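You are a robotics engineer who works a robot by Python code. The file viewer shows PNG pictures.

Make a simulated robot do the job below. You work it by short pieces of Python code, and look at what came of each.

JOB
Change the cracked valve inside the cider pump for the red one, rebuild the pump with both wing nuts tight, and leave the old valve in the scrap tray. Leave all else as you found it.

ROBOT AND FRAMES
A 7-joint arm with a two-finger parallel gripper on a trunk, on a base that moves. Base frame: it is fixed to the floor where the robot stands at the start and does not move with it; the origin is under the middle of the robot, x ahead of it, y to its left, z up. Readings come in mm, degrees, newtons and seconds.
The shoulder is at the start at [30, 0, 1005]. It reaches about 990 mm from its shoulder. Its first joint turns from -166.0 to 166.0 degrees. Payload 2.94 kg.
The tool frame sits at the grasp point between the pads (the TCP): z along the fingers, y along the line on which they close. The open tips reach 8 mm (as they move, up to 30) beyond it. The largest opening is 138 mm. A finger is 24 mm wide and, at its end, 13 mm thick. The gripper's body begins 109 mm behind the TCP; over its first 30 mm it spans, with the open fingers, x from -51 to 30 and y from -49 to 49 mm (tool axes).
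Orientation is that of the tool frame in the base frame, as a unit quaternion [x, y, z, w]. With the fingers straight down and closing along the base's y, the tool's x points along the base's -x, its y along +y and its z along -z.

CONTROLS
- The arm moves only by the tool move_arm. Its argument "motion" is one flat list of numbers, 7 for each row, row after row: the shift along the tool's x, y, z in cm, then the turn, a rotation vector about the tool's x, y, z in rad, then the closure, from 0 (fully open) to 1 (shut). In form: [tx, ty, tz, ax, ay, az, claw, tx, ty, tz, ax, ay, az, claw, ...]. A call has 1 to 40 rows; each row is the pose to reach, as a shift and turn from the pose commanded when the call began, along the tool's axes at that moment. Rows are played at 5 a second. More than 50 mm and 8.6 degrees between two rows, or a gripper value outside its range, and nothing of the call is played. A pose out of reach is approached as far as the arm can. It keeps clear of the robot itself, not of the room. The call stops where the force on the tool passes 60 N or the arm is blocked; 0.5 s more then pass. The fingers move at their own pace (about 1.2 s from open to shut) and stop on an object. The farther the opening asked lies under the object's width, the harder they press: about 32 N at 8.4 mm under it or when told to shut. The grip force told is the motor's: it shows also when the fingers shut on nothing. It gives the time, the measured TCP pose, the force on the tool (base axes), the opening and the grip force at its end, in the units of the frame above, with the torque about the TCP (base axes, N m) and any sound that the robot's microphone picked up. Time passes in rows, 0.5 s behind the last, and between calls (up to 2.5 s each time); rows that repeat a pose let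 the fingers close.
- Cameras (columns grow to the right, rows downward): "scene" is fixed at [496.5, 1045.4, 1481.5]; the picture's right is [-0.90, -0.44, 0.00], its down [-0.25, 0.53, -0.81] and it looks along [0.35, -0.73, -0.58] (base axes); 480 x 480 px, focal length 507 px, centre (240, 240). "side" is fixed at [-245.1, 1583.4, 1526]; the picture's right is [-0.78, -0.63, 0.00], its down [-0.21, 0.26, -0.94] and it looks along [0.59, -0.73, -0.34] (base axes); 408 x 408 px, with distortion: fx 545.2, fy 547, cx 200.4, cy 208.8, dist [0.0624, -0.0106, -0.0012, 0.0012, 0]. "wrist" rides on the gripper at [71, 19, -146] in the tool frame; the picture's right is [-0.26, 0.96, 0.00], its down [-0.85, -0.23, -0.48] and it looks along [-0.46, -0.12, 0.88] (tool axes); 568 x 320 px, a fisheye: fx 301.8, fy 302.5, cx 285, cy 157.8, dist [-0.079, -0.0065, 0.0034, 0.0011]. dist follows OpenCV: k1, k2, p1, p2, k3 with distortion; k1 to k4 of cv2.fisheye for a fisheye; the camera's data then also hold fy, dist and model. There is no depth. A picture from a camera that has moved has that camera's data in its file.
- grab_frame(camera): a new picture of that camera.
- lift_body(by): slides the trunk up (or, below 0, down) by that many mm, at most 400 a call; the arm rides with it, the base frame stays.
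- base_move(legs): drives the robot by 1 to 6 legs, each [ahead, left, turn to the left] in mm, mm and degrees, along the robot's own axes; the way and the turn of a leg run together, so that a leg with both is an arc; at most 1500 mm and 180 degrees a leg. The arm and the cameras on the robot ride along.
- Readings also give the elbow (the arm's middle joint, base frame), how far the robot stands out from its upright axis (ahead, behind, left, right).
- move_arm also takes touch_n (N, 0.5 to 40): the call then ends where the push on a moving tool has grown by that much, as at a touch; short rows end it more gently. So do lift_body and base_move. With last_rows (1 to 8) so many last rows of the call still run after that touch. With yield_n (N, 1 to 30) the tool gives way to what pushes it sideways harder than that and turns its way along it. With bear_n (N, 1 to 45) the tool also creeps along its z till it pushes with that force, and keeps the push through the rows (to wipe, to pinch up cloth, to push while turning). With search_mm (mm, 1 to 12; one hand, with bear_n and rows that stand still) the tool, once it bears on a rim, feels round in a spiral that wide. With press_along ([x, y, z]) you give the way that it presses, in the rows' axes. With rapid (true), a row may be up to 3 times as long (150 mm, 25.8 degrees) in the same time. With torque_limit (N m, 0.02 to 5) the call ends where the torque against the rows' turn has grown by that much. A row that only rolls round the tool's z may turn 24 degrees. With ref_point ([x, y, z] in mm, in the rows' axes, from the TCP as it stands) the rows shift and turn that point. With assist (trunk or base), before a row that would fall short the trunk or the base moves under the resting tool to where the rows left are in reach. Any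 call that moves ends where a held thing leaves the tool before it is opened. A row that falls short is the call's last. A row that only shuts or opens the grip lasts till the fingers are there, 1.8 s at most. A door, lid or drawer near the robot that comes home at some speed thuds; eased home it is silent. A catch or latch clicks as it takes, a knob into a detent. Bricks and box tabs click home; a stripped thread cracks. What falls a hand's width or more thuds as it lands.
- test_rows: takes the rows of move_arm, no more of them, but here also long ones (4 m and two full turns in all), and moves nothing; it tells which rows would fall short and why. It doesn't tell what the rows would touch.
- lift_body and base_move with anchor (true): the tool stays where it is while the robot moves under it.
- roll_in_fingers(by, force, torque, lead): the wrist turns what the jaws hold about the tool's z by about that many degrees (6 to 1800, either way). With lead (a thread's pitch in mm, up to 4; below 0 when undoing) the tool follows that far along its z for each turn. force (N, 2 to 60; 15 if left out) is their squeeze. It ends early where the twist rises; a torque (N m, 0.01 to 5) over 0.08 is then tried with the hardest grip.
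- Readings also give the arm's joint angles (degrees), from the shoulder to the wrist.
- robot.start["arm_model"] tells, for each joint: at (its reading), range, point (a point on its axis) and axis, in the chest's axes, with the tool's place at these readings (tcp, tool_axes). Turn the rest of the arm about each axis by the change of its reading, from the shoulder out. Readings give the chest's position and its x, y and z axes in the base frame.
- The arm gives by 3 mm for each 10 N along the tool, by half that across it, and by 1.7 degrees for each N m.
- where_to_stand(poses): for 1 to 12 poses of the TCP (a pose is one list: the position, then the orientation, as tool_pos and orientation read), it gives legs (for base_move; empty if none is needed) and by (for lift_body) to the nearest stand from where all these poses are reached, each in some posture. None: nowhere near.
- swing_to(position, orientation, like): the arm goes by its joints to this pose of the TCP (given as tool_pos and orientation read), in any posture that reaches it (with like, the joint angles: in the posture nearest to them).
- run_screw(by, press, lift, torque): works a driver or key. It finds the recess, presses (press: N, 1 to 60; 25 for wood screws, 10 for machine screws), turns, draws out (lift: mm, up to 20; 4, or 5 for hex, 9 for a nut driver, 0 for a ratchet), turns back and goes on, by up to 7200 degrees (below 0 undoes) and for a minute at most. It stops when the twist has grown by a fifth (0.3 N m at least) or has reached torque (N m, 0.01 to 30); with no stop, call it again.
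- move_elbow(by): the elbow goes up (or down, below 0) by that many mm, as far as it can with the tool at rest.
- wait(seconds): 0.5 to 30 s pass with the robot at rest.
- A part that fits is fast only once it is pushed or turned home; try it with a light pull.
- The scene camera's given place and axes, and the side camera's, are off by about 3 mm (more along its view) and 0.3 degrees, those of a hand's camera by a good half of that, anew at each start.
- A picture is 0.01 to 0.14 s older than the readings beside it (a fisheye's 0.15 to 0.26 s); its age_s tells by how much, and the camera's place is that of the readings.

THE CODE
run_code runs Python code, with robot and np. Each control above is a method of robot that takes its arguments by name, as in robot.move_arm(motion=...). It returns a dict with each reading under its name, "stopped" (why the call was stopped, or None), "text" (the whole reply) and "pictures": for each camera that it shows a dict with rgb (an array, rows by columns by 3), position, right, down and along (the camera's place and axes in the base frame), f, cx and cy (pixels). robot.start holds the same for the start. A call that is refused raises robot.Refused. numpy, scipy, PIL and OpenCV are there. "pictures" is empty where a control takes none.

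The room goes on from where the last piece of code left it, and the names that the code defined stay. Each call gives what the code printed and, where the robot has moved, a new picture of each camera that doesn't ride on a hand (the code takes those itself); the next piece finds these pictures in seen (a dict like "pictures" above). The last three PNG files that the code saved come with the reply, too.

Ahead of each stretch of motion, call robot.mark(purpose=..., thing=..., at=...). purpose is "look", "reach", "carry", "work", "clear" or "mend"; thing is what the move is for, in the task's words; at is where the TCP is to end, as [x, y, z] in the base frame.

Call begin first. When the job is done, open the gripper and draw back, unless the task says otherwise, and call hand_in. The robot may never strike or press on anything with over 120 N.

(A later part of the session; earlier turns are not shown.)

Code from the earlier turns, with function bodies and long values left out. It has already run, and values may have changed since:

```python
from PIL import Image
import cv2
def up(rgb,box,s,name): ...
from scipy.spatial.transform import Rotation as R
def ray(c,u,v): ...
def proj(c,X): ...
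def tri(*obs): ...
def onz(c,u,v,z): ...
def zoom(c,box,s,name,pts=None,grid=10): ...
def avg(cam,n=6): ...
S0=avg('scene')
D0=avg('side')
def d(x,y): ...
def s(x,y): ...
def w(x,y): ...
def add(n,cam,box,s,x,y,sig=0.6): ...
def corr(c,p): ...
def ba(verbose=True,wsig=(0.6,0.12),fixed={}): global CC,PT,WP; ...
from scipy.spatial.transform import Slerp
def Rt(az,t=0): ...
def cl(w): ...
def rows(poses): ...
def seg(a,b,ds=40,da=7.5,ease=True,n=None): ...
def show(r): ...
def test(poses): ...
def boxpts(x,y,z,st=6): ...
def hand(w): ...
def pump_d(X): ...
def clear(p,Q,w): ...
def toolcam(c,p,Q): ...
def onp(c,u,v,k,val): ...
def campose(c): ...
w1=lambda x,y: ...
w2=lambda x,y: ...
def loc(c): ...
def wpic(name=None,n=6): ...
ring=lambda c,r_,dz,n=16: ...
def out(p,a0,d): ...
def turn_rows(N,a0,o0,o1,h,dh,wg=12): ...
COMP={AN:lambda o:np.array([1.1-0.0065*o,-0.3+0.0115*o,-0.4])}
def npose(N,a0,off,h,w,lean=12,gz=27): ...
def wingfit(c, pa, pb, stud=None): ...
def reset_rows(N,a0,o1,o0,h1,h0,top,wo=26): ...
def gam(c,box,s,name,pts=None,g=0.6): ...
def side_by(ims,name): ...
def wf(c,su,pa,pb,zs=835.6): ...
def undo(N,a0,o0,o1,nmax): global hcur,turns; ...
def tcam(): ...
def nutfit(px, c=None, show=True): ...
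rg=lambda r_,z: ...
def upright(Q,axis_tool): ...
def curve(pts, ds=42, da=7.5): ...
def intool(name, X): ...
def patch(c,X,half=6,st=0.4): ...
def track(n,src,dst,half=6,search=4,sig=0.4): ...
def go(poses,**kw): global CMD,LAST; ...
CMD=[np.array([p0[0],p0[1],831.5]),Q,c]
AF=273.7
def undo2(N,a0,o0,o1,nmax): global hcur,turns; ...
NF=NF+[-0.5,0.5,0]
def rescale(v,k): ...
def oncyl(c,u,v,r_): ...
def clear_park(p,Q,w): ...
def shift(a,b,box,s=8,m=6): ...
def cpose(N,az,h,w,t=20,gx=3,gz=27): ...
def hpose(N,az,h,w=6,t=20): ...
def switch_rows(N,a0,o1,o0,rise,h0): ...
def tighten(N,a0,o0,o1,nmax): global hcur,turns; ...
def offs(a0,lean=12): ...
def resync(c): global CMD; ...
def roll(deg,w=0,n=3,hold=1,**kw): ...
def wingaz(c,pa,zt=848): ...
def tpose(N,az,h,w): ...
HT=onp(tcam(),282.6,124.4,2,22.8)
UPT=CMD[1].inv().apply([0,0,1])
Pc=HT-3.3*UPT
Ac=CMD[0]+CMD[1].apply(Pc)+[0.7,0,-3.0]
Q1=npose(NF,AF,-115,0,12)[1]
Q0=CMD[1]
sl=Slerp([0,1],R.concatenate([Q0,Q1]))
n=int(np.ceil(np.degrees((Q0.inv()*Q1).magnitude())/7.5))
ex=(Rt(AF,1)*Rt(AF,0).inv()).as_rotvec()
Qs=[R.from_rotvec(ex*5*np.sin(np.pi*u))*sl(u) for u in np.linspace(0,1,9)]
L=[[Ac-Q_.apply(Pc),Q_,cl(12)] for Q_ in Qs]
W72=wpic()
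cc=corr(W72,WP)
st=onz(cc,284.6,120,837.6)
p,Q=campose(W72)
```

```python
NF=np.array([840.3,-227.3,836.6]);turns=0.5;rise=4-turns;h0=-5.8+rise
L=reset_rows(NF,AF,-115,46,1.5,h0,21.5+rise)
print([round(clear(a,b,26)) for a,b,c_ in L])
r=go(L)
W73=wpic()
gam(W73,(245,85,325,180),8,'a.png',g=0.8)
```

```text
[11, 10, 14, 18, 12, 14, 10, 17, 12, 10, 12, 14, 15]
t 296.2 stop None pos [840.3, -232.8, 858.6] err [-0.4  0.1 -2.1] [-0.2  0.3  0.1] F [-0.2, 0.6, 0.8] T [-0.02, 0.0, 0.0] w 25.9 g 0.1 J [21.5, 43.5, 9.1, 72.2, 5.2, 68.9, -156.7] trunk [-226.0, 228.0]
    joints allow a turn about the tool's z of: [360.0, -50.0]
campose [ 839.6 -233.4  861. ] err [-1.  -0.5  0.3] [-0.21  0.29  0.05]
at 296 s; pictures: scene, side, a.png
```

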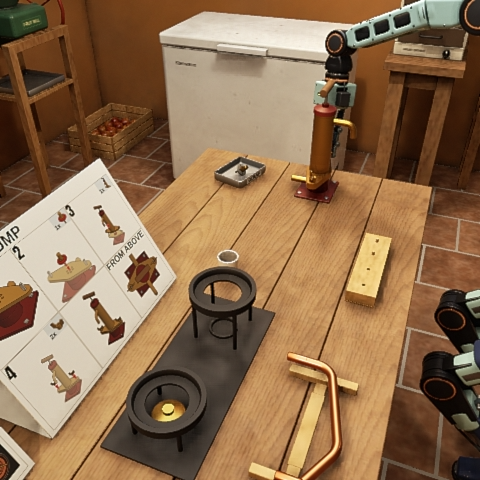

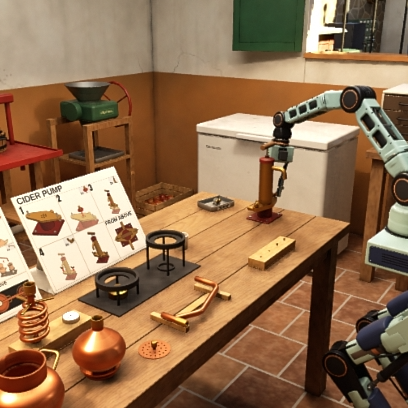

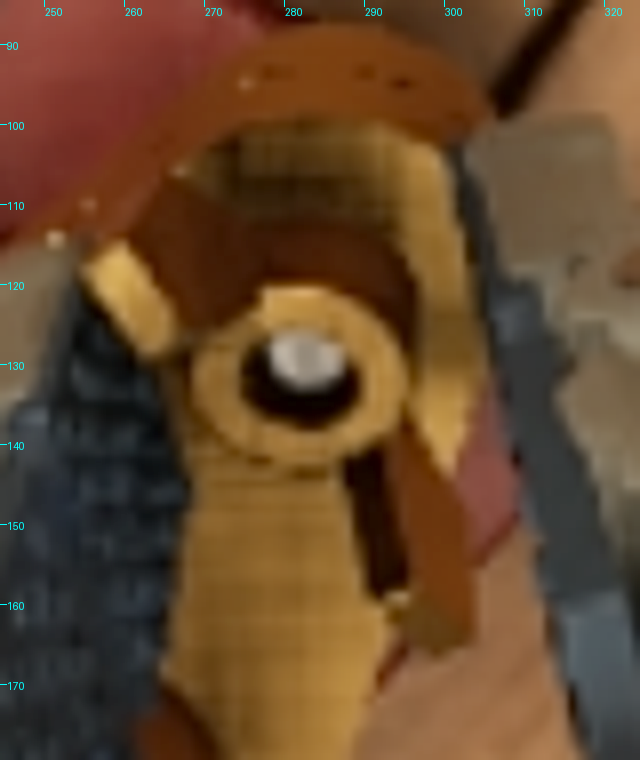

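```python
COMP[AF]=lambda o:-np.array([0.5,0.6,0])*(o+115)/170
r=go(turn_rows(NF,AF,46,-115,h0,1.5),torque_limit=0.4);turns+=161/360;hcur=h0+1.5
pics=[avg('wrist',3)]
if not r['stopped'] and 15.8<r['gripper_width']<17.8 and np.linalg.norm(r['contact_force'])<10: pics+=tighten(NF,AF,65,-115,1)
side_by([gam(c,(255,90,310,172),8,None) for c in pics],'a.png')
```

```text
t 298.7 stop None pos [838.7, -231.8, 862.0] err [-2.   1.1 -0.2] [-0.3  0.3 -0.3] F [-1.7, 3.0, -1.8] T [-0.12, -0.01, 0.07] w 17.0 g 15.4 J [1.6, 45.0, -24.8, 72.4, 29.1, 73.2, -9.6] trunk [-226.0, 228.0]
    joints allow a turn about the tool's z of: [200.0, -210.0]
t 305.2 stop None pos [840.2, -232.8, 863.7] err [-0.5  0.1  1.6] [-0.1  0.4 -0.3] F [-3.2, 1.5, -0.2] T [-0.09, 0.0, 0.06] w 16.9 g 14.9 J [7.2, 43.7, -15.2, 72.3, 22.5, 71.6, -5.7] trunk [-226.0, 228.0]
    joints allow a turn about the tool's z of: [200.0, -210.0]
turns 1.4472222222222222
at 305 s; pictures: scene, side, a.png
```

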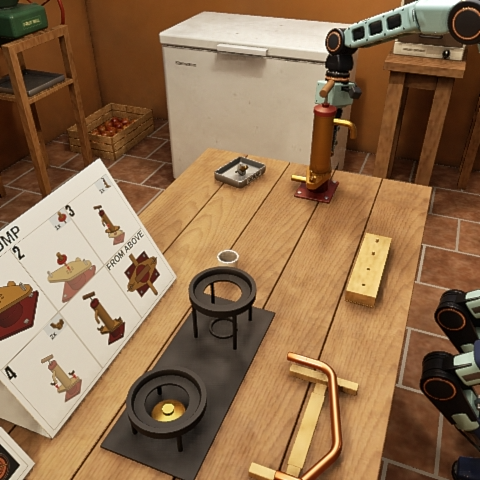

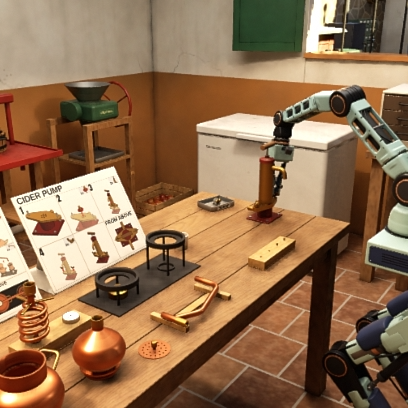

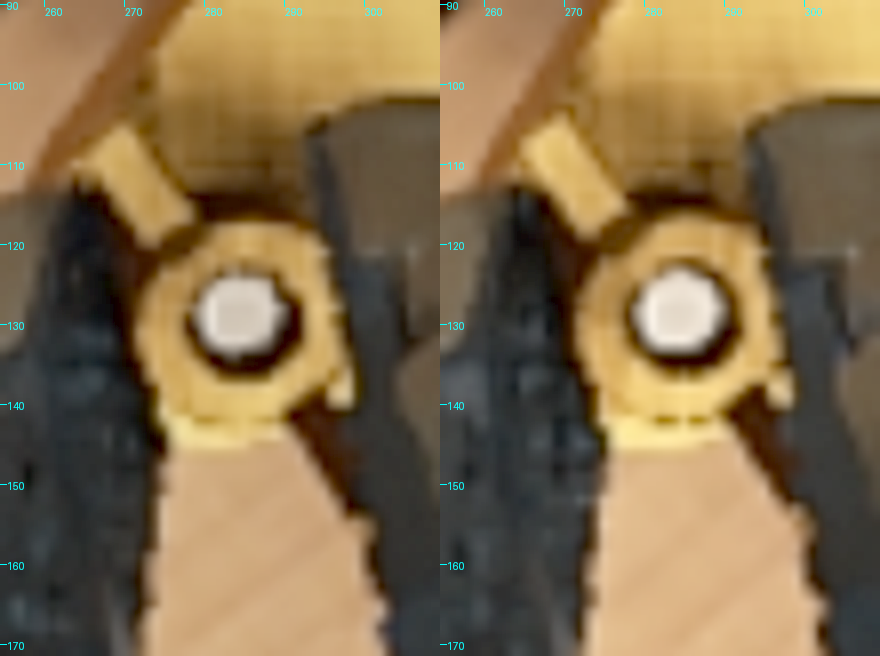

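```python
NF=NF+[-0.2,0.2,0]
pics=tighten(NF,AF,65,-115,4)
side_by([gam(c,(255,90,310,172),5,None) for c in pics],'a.png')
```

```text
t 311.1 stop None pos [839.5, -231.2, 860.3] err [-1.   1.5 -1.3] [-0.3  0.5 -0.4] F [-5.2, 1.4, -0.5] T [-0.08, 0.05, 0.05] w 16.9 g 14.6 J [7.7, 43.7, -14.1, 72.3, 21.5, 71.3, -5.0] trunk [-226.0, 228.0]
    joints allow a turn about the tool's z of: [190.0, -210.0]
turns 1.9472222222222222
t 317.3 stop None pos [839.5, -231.5, 860.5] err [-1.   1.2 -0.6] [-0.   0.2 -0.2] F [-1.7, 3.5, 2.2] T [-0.04, 0.0, 0.06] w 16.9 g 15.0 J [7.2, 43.7, -15.3, 72.6, 22.8, 71.2, -6.2] trunk [-226.0, 227.0]
    joints allow a turn about the tool's z of: [190.0, -210.0]
turns 2.447222222222222
t 323.8 stop None pos [840.2, -232.7, 861.1] err [-0.3  0.   0.4] [-0.3  0.1 -0.4] F [0.1, 1.0, 2.0] T [-0.13, 0.05, 0.01] w 17.1 g 14.8 J [7.8, 43.6, -13.9, 73.0, 21.7, 70.3, -5.4] trunk [-227.0, 226.0]
    joints allow a turn about the tool's z of: [200.0, -210.0]
turns 2.947222222222222
t 330.0 stop None pos [839.8, -231.7, 861.2] err [-0.7  1.   0.5] [-0.3  0.3  0. ] F [-2.7, 0.1, 1.8] T [-0.18, 0.11, 0.1] w 16.5 g 14.4 J [6.6, 43.9, -16.0, 72.5, 23.0, 71.3, -6.4] trunk [-227.0, 226.0]
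    joints allow a turn about the tool's z of: [200.0, -210.0]
turns 3.447222222222222
at 330 s; pictures: scene, side, a.png
```

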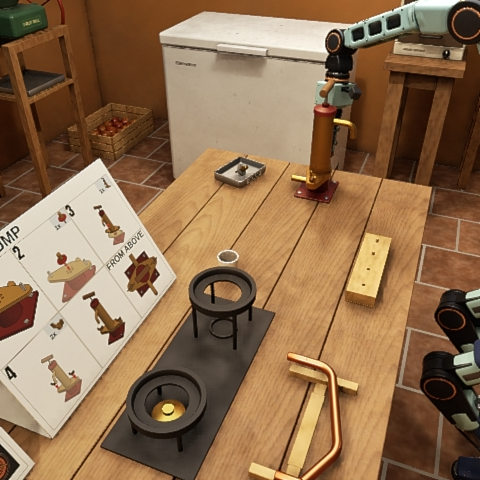

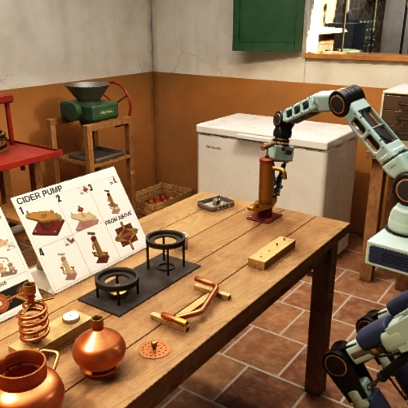

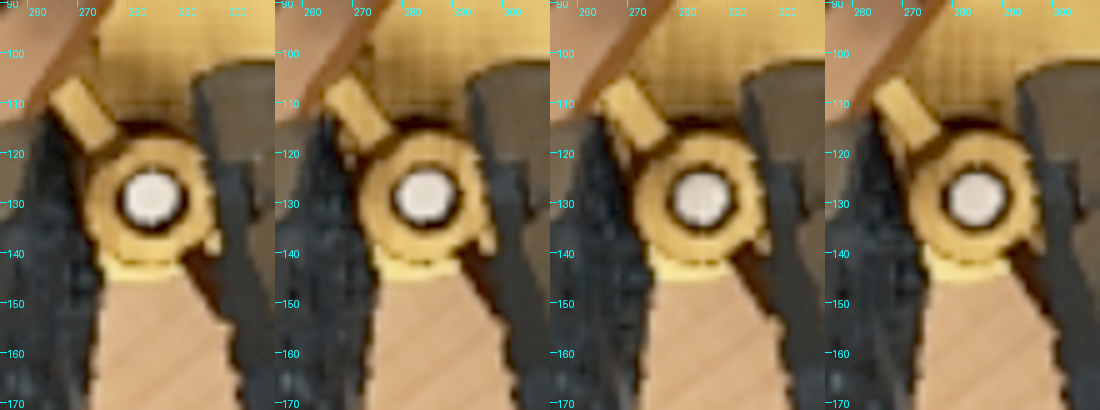

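```python
h0=-3.8;pics=[]
for k in range(2):
    r=go(reset_rows(NF,AF,-115,65,hcur,h0,22)+[npose(NF,AF,65,h0,11)])
    if r['stopped'] or not 15.8<r['gripper_width']<18: break
    L=[npose(NF,AF,o,h0+1.5*(65-o)/180,11) for o in np.linspace(65,-115,13 if k==0 else 17)[1:]]
    r=go(L,torque_limit=0.22);hcur=h0+1.5
    print('offset',offs(AF));pics.append(wpic())
    if r['stopped'] or not 15.8<r['gripper_width']<18: break
    turns+=0.5
side_by([gam(c,(250,90,310,172),8,None,g=0.8) for c in pics],'a.png')
```

```text
t 334.2 stop None pos [839.8, -232.3, 858.3] err [-1.2 -0.2 -0.9] [-0.3  0.5  0. ] F [-0.8, -0.6, -0.4] T [-0.13, 0.07, -0.04] w 17.3 g 18.0 J [29.7, 45.4, 23.6, 72.3, -5.8, 68.8, -168.7] trunk [-227.0, 226.0]
    joints allow a turn about the tool's z of: [360.0, -30.0]
t 337.1 stop None pos [841.1, -233.1, 860.4] err [ 0.6 -0.4 -0.3] [-0.4  0.5  0.1] F [-0.1, -0.2, -0.1] T [-0.23, -0.03, 0.02] w 16.7 g 17.6 J [8.3, 43.8, -13.0, 72.3, 20.7, 70.9, -4.9] trunk [-227.0, 226.0]
    joints allow a turn about the tool's z of: [190.0, -210.0]
offset -115.0
campose [ 840.8 -232.8  859.7] err [ 0.4 -0.1 -1. ] [-0.39  0.6   0.06]
t 340.9 stop None pos [840.1, -232.2, 859.1] err [-0.9 -0.1 -0.1] [0.1 0.5 0. ] F [-0.3, -1.0, 0.4] T [-0.13, 0.08, -0.02] w 16.7 g 16.5 J [30.2, 45.4, 24.3, 72.2, -6.0, 69.1, -168.6] trunk [-227.0, 226.0]
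    joints allow a turn about the tool's z of: [360.0, -30.0]
t 342.3 stop stopped in row 4: the torque grew by the amount asked; the commanded pose is now the measured one pos [840.1, -231.5, 860.4] err [-0.8  0.7  0.9] [-0.8  0.4 -0. ] F [-0.6, 1.2, 0.2] T [0.01, 0.08, -0.09] w 15.7 g 17.3 J [25.7, 44.0, 16.9, 72.4, -1.0, 68.7, -136.9] trunk [-227.0, 227.0]
    joints allow a turn about the tool's z of: [340.0, -60.0]
    stopped in row 4: the torque grew by the amount asked; the commanded pose is now the measured one
offset 30.40625000000001
campose [ 839.3 -230.5  860.5] err [-1.6  1.7  1. ] [-0.66  0.59  0.04]
at 342 s; pictures: scene, side, a.png
```

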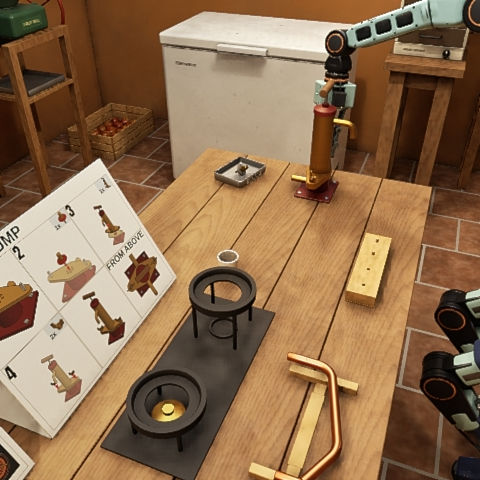

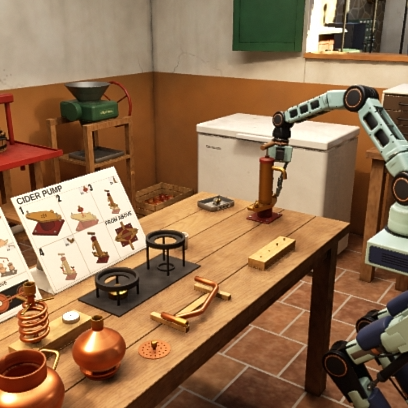

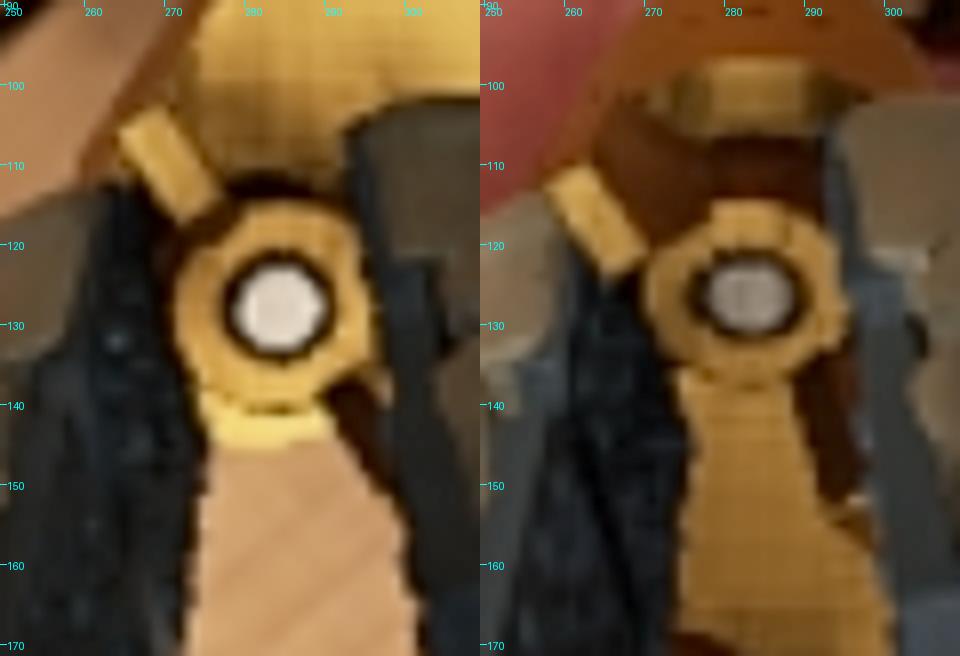

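```python
resync(pics[-1]);p,Q,c=CMD
Q=npose(NF,AF,31,0,0)[1]
p2=p+[0.2,-0.6,-2.0]
r=go([[p,Q,cl(22)],[p2,Q,cl(22)],[p2,Q,cl(0)],[p2,Q,cl(0)]])
W74=wpic()
r=roll(15,n=5,torque_limit=0.75)
W75=wpic()
side_by([gam(c,(250,95,310,172),8,None,g=0.8) for c in (W74,W75)],'a.png')
```

```text
t 343.6 stop None pos [840.3, -232.5, 859.5] err [ 0.4 -0.9  1.1] [0.  0.3 0.6] F [-0.9, -0.6, -0.3] T [-0.07, 0.18, -0.02] w 16.3 g 31.8 J [26.4, 44.3, 17.4, 72.3, -0.7, 68.7, -138.5] trunk [-227.0, 227.0]
    mean force: [-1.55, -1.47, 0.03]
    joints allow a turn about the tool's z of: [340.0, -60.0]
campose [ 840.9 -232.9  859.1] err [ 1.  -1.3  0.6] [0.01 0.15 0.47]
t 346.1 stop None pos [839.8, -232.2, 860.0] err [-0.1 -0.6  1.6] [-0.4 -0.1  1.4] F [0.4, -0.9, 3.5] T [-0.27, 0.21, 0.54] w 16.3 g 32.0 J [24.4, 43.7, 14.4, 72.6, 1.2, 68.4, -125.4] trunk [-227.0, 227.0]
    joints allow a turn about the tool's z of: [330.0, -80.0]
campose [ 840.2 -232.1  859.9] err [ 0.3 -0.5  1.5] [-0.37 -0.12  1.27]
at 346 s; pictures: scene, side, a.png
```

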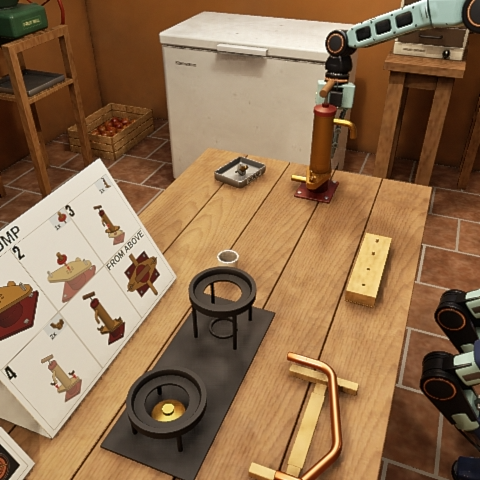

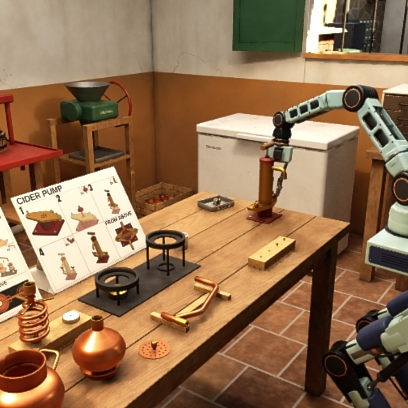

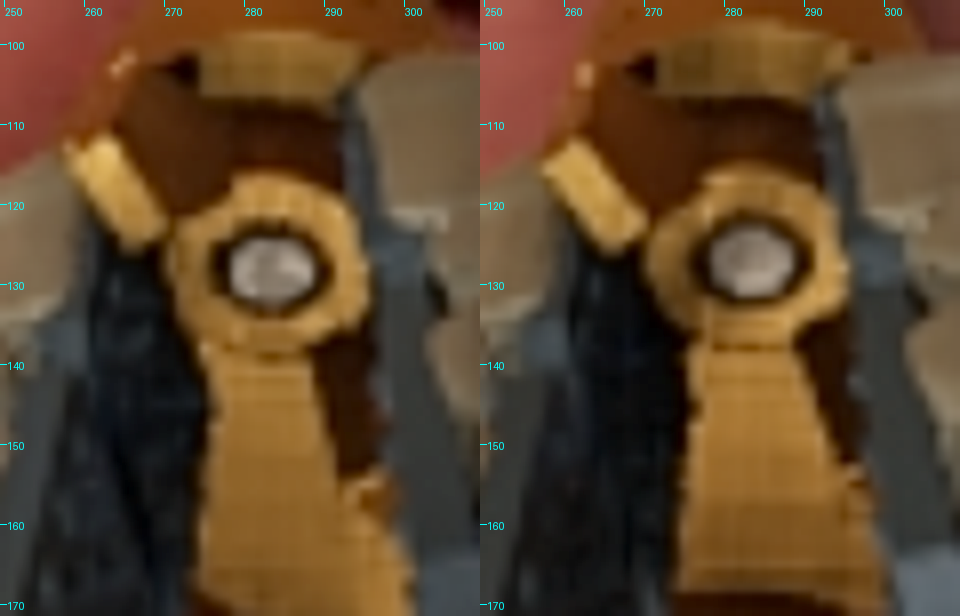

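```python
r=roll(17,n=6,torque_limit=0.55)
W76=wpic()
side_by([gam(c,(250,95,310,172),8,None,g=0.8) for c in (W75,W76)],'a.png')
```

```text
t 348.8 stop None pos [839.9, -232.1, 860.3] err [ 0.  -0.5  1.9] [-0.3 -0.4  2. ] F [1.6, 2.6, 3.2] T [-0.31, -0.09, 0.89] w 16.9 g 31.9 J [22.6, 43.2, 11.1, 72.9, 3.8, 68.2, -110.8] trunk [-227.0, 227.0]
    joints allow a turn about the tool's z of: [310.0, -90.0]
campose [ 838.3 -230.8  860.7] err [-1.6  0.8  2.2] [-0.28 -0.36  1.99]
at 349 s; pictures: scene, side, a.png
```

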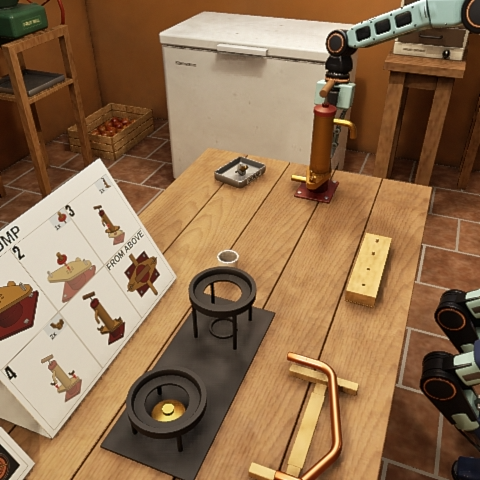

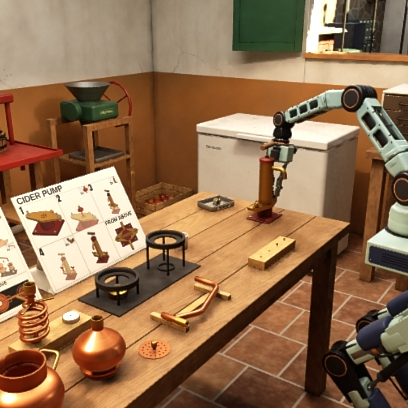

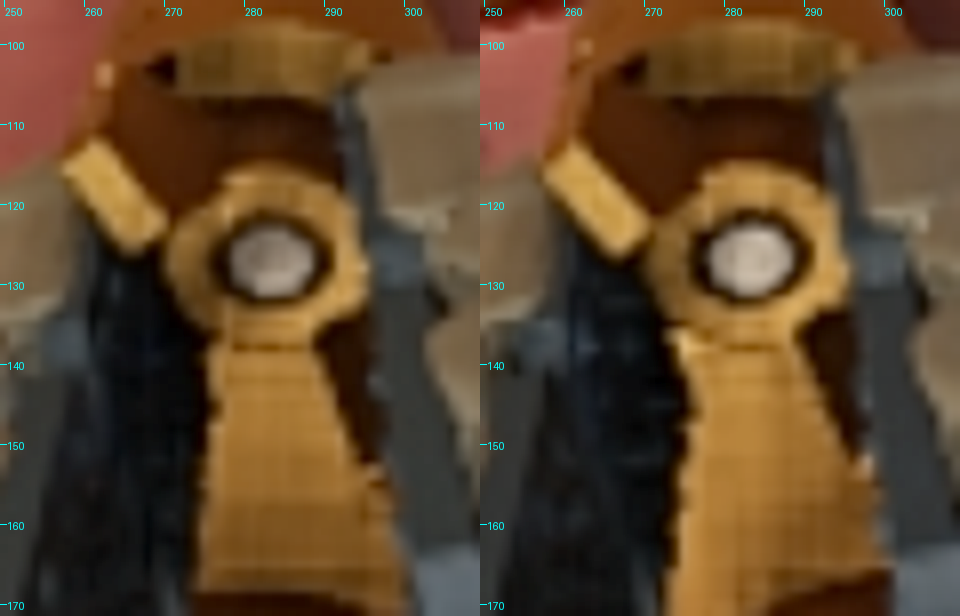

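```python
p,Q,c=CMD
Qb=Q*R.from_euler('z',-3,degrees=True)
END=[np.array([640,-250,1020.]),Rt(215,0),0.0]
robot.mark(purpose='clear',thing='cider pump',at=list(END[0]))
go([[p,Qb,cl(28)],[p+[0,-1,13],Qb,cl(28)],[p+[0,-7,28],Qb,cl(28)]])
W77=wpic()
L=curve([CMD,[np.array([812,-272,915.]),Rt(268,11),cl(40)],[np.array([720,-285,970.]),Rt(240,5),cl(100)],END])
print([round(clear(a,b,138*(1-c_))) for a,b,c_ in L])
assert min(clear(a,b,138*(1-c_)) for a,b,c_ in L)>15
go(L+[END])
W78=wpic();S9=avg('scene');D9=avg('side')
side_by([zoom(S0,(205,70,405,320),2.7,None,grid=0),zoom(S9,(205,70,405,320),2.7,None,grid=0)],'a.png')
zoom(W78,(0,0,568,320),2,'b.png',grid=0)
d1=np.abs(cv2.GaussianBlur(S0['rgb'],(3,3),0).astype(int)-cv2.GaussianBlur(S9['rgb'],(3,3),0)).max(2);d2=np.abs(cv2.GaussianBlur(D0['rgb'],(3,3),0).astype(int)-cv2.GaussianBlur(D9['rgb'],(3,3),0)).max(2)
side_by([Image.fromarray(np.clip(d*4,0,255).astype(np.uint8)).convert('RGB') for d in (d1,d2)]+[gam(W77,(250,85,315,160),4,None,g=0.8)],'c.png')
```

```text
t 350.3 stop None pos [840.8, -238.0, 886.1] err [ 0.9  0.6 -0.3] [-0.3 -0.2  0.4] F [-0.2, 0.7, 0.7] T [0.03, 0.01, 0.01] w 28.1 g 0.1 J [23.4, 42.1, 11.6, 70.4, 3.7, 71.7, -112.1] trunk [-227.0, 227.0]
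    joints allow a turn about the tool's z of: [310.0, -90.0]
campose [ 840.8 -239.1  887.2] err [ 0.9 -0.4  0.7] [-0.21 -0.23  0.24]
[28, 41, 46, 56, 71, 90, 107, 115, 125, 134, 140]
t 353.0 stop None pos [641.0, -251.9, 1017.3] err [ 1.  -1.9 -2.7] [ 0.1 -0.2  0.5] F [0.1, 1.5, 0.3] T [0.0, -0.01, -0.01] w 137.7 g 0.0 J [20.8, 2.6, 1.2, 105.2, 0.2, 72.0, -55.4] trunk [-227.0, 227.0]
    joints allow a turn about the tool's z of: [220.0, -110.0]
campose [ 638.9 -252.6 1017.3] err [-1.1 -2.6 -2.7] [ 0.03 -0.13  0.55]
at 353 s; pictures: scene, side, a.png, b.png, c.png
```

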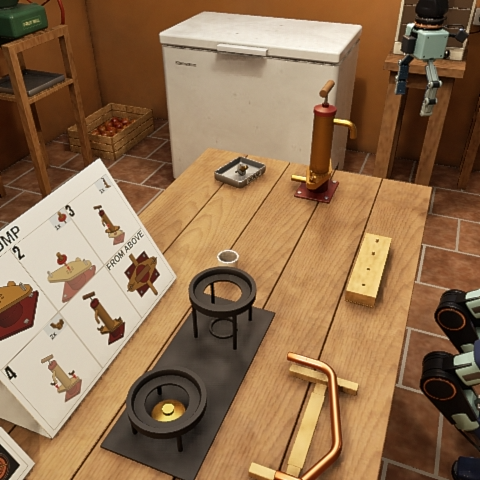

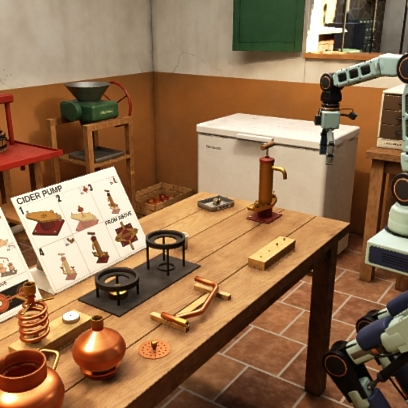

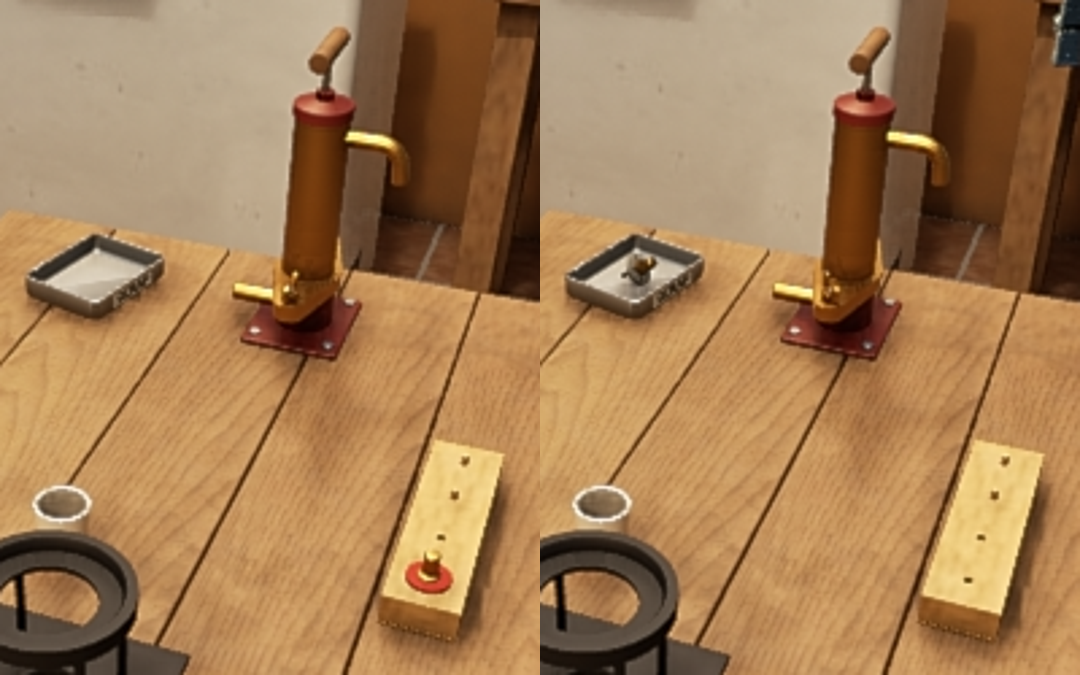

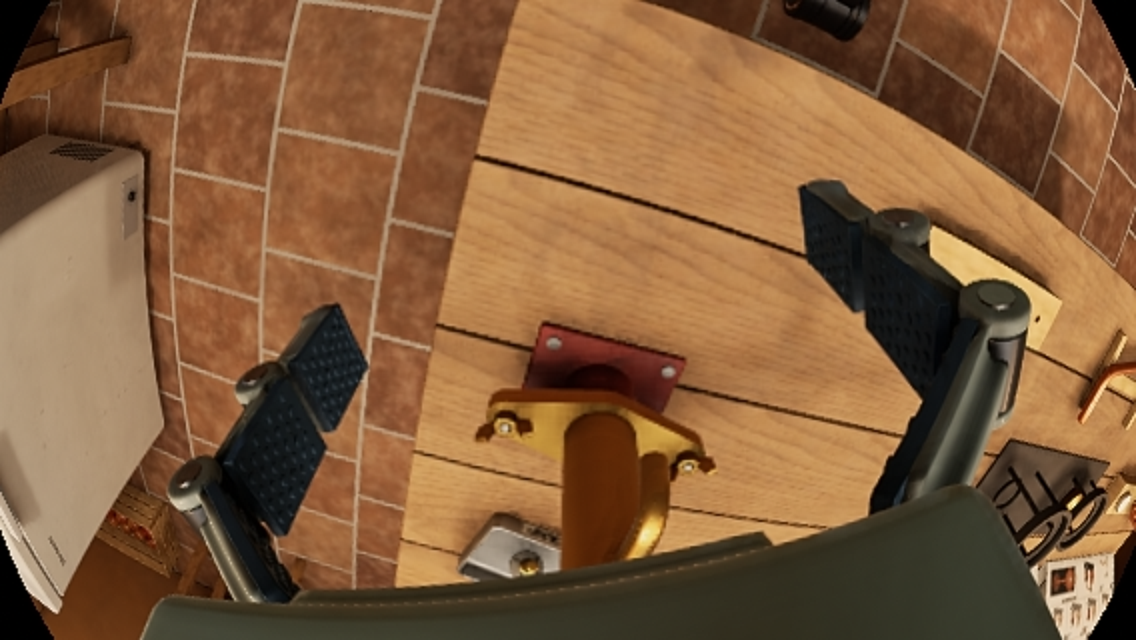

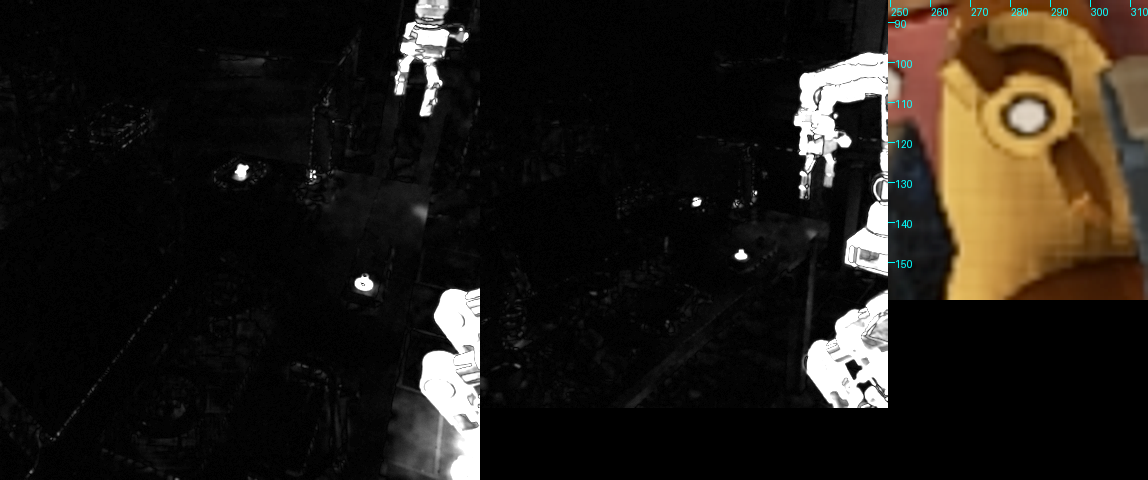

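Request:
hand_in()

```text
Handed in.
```

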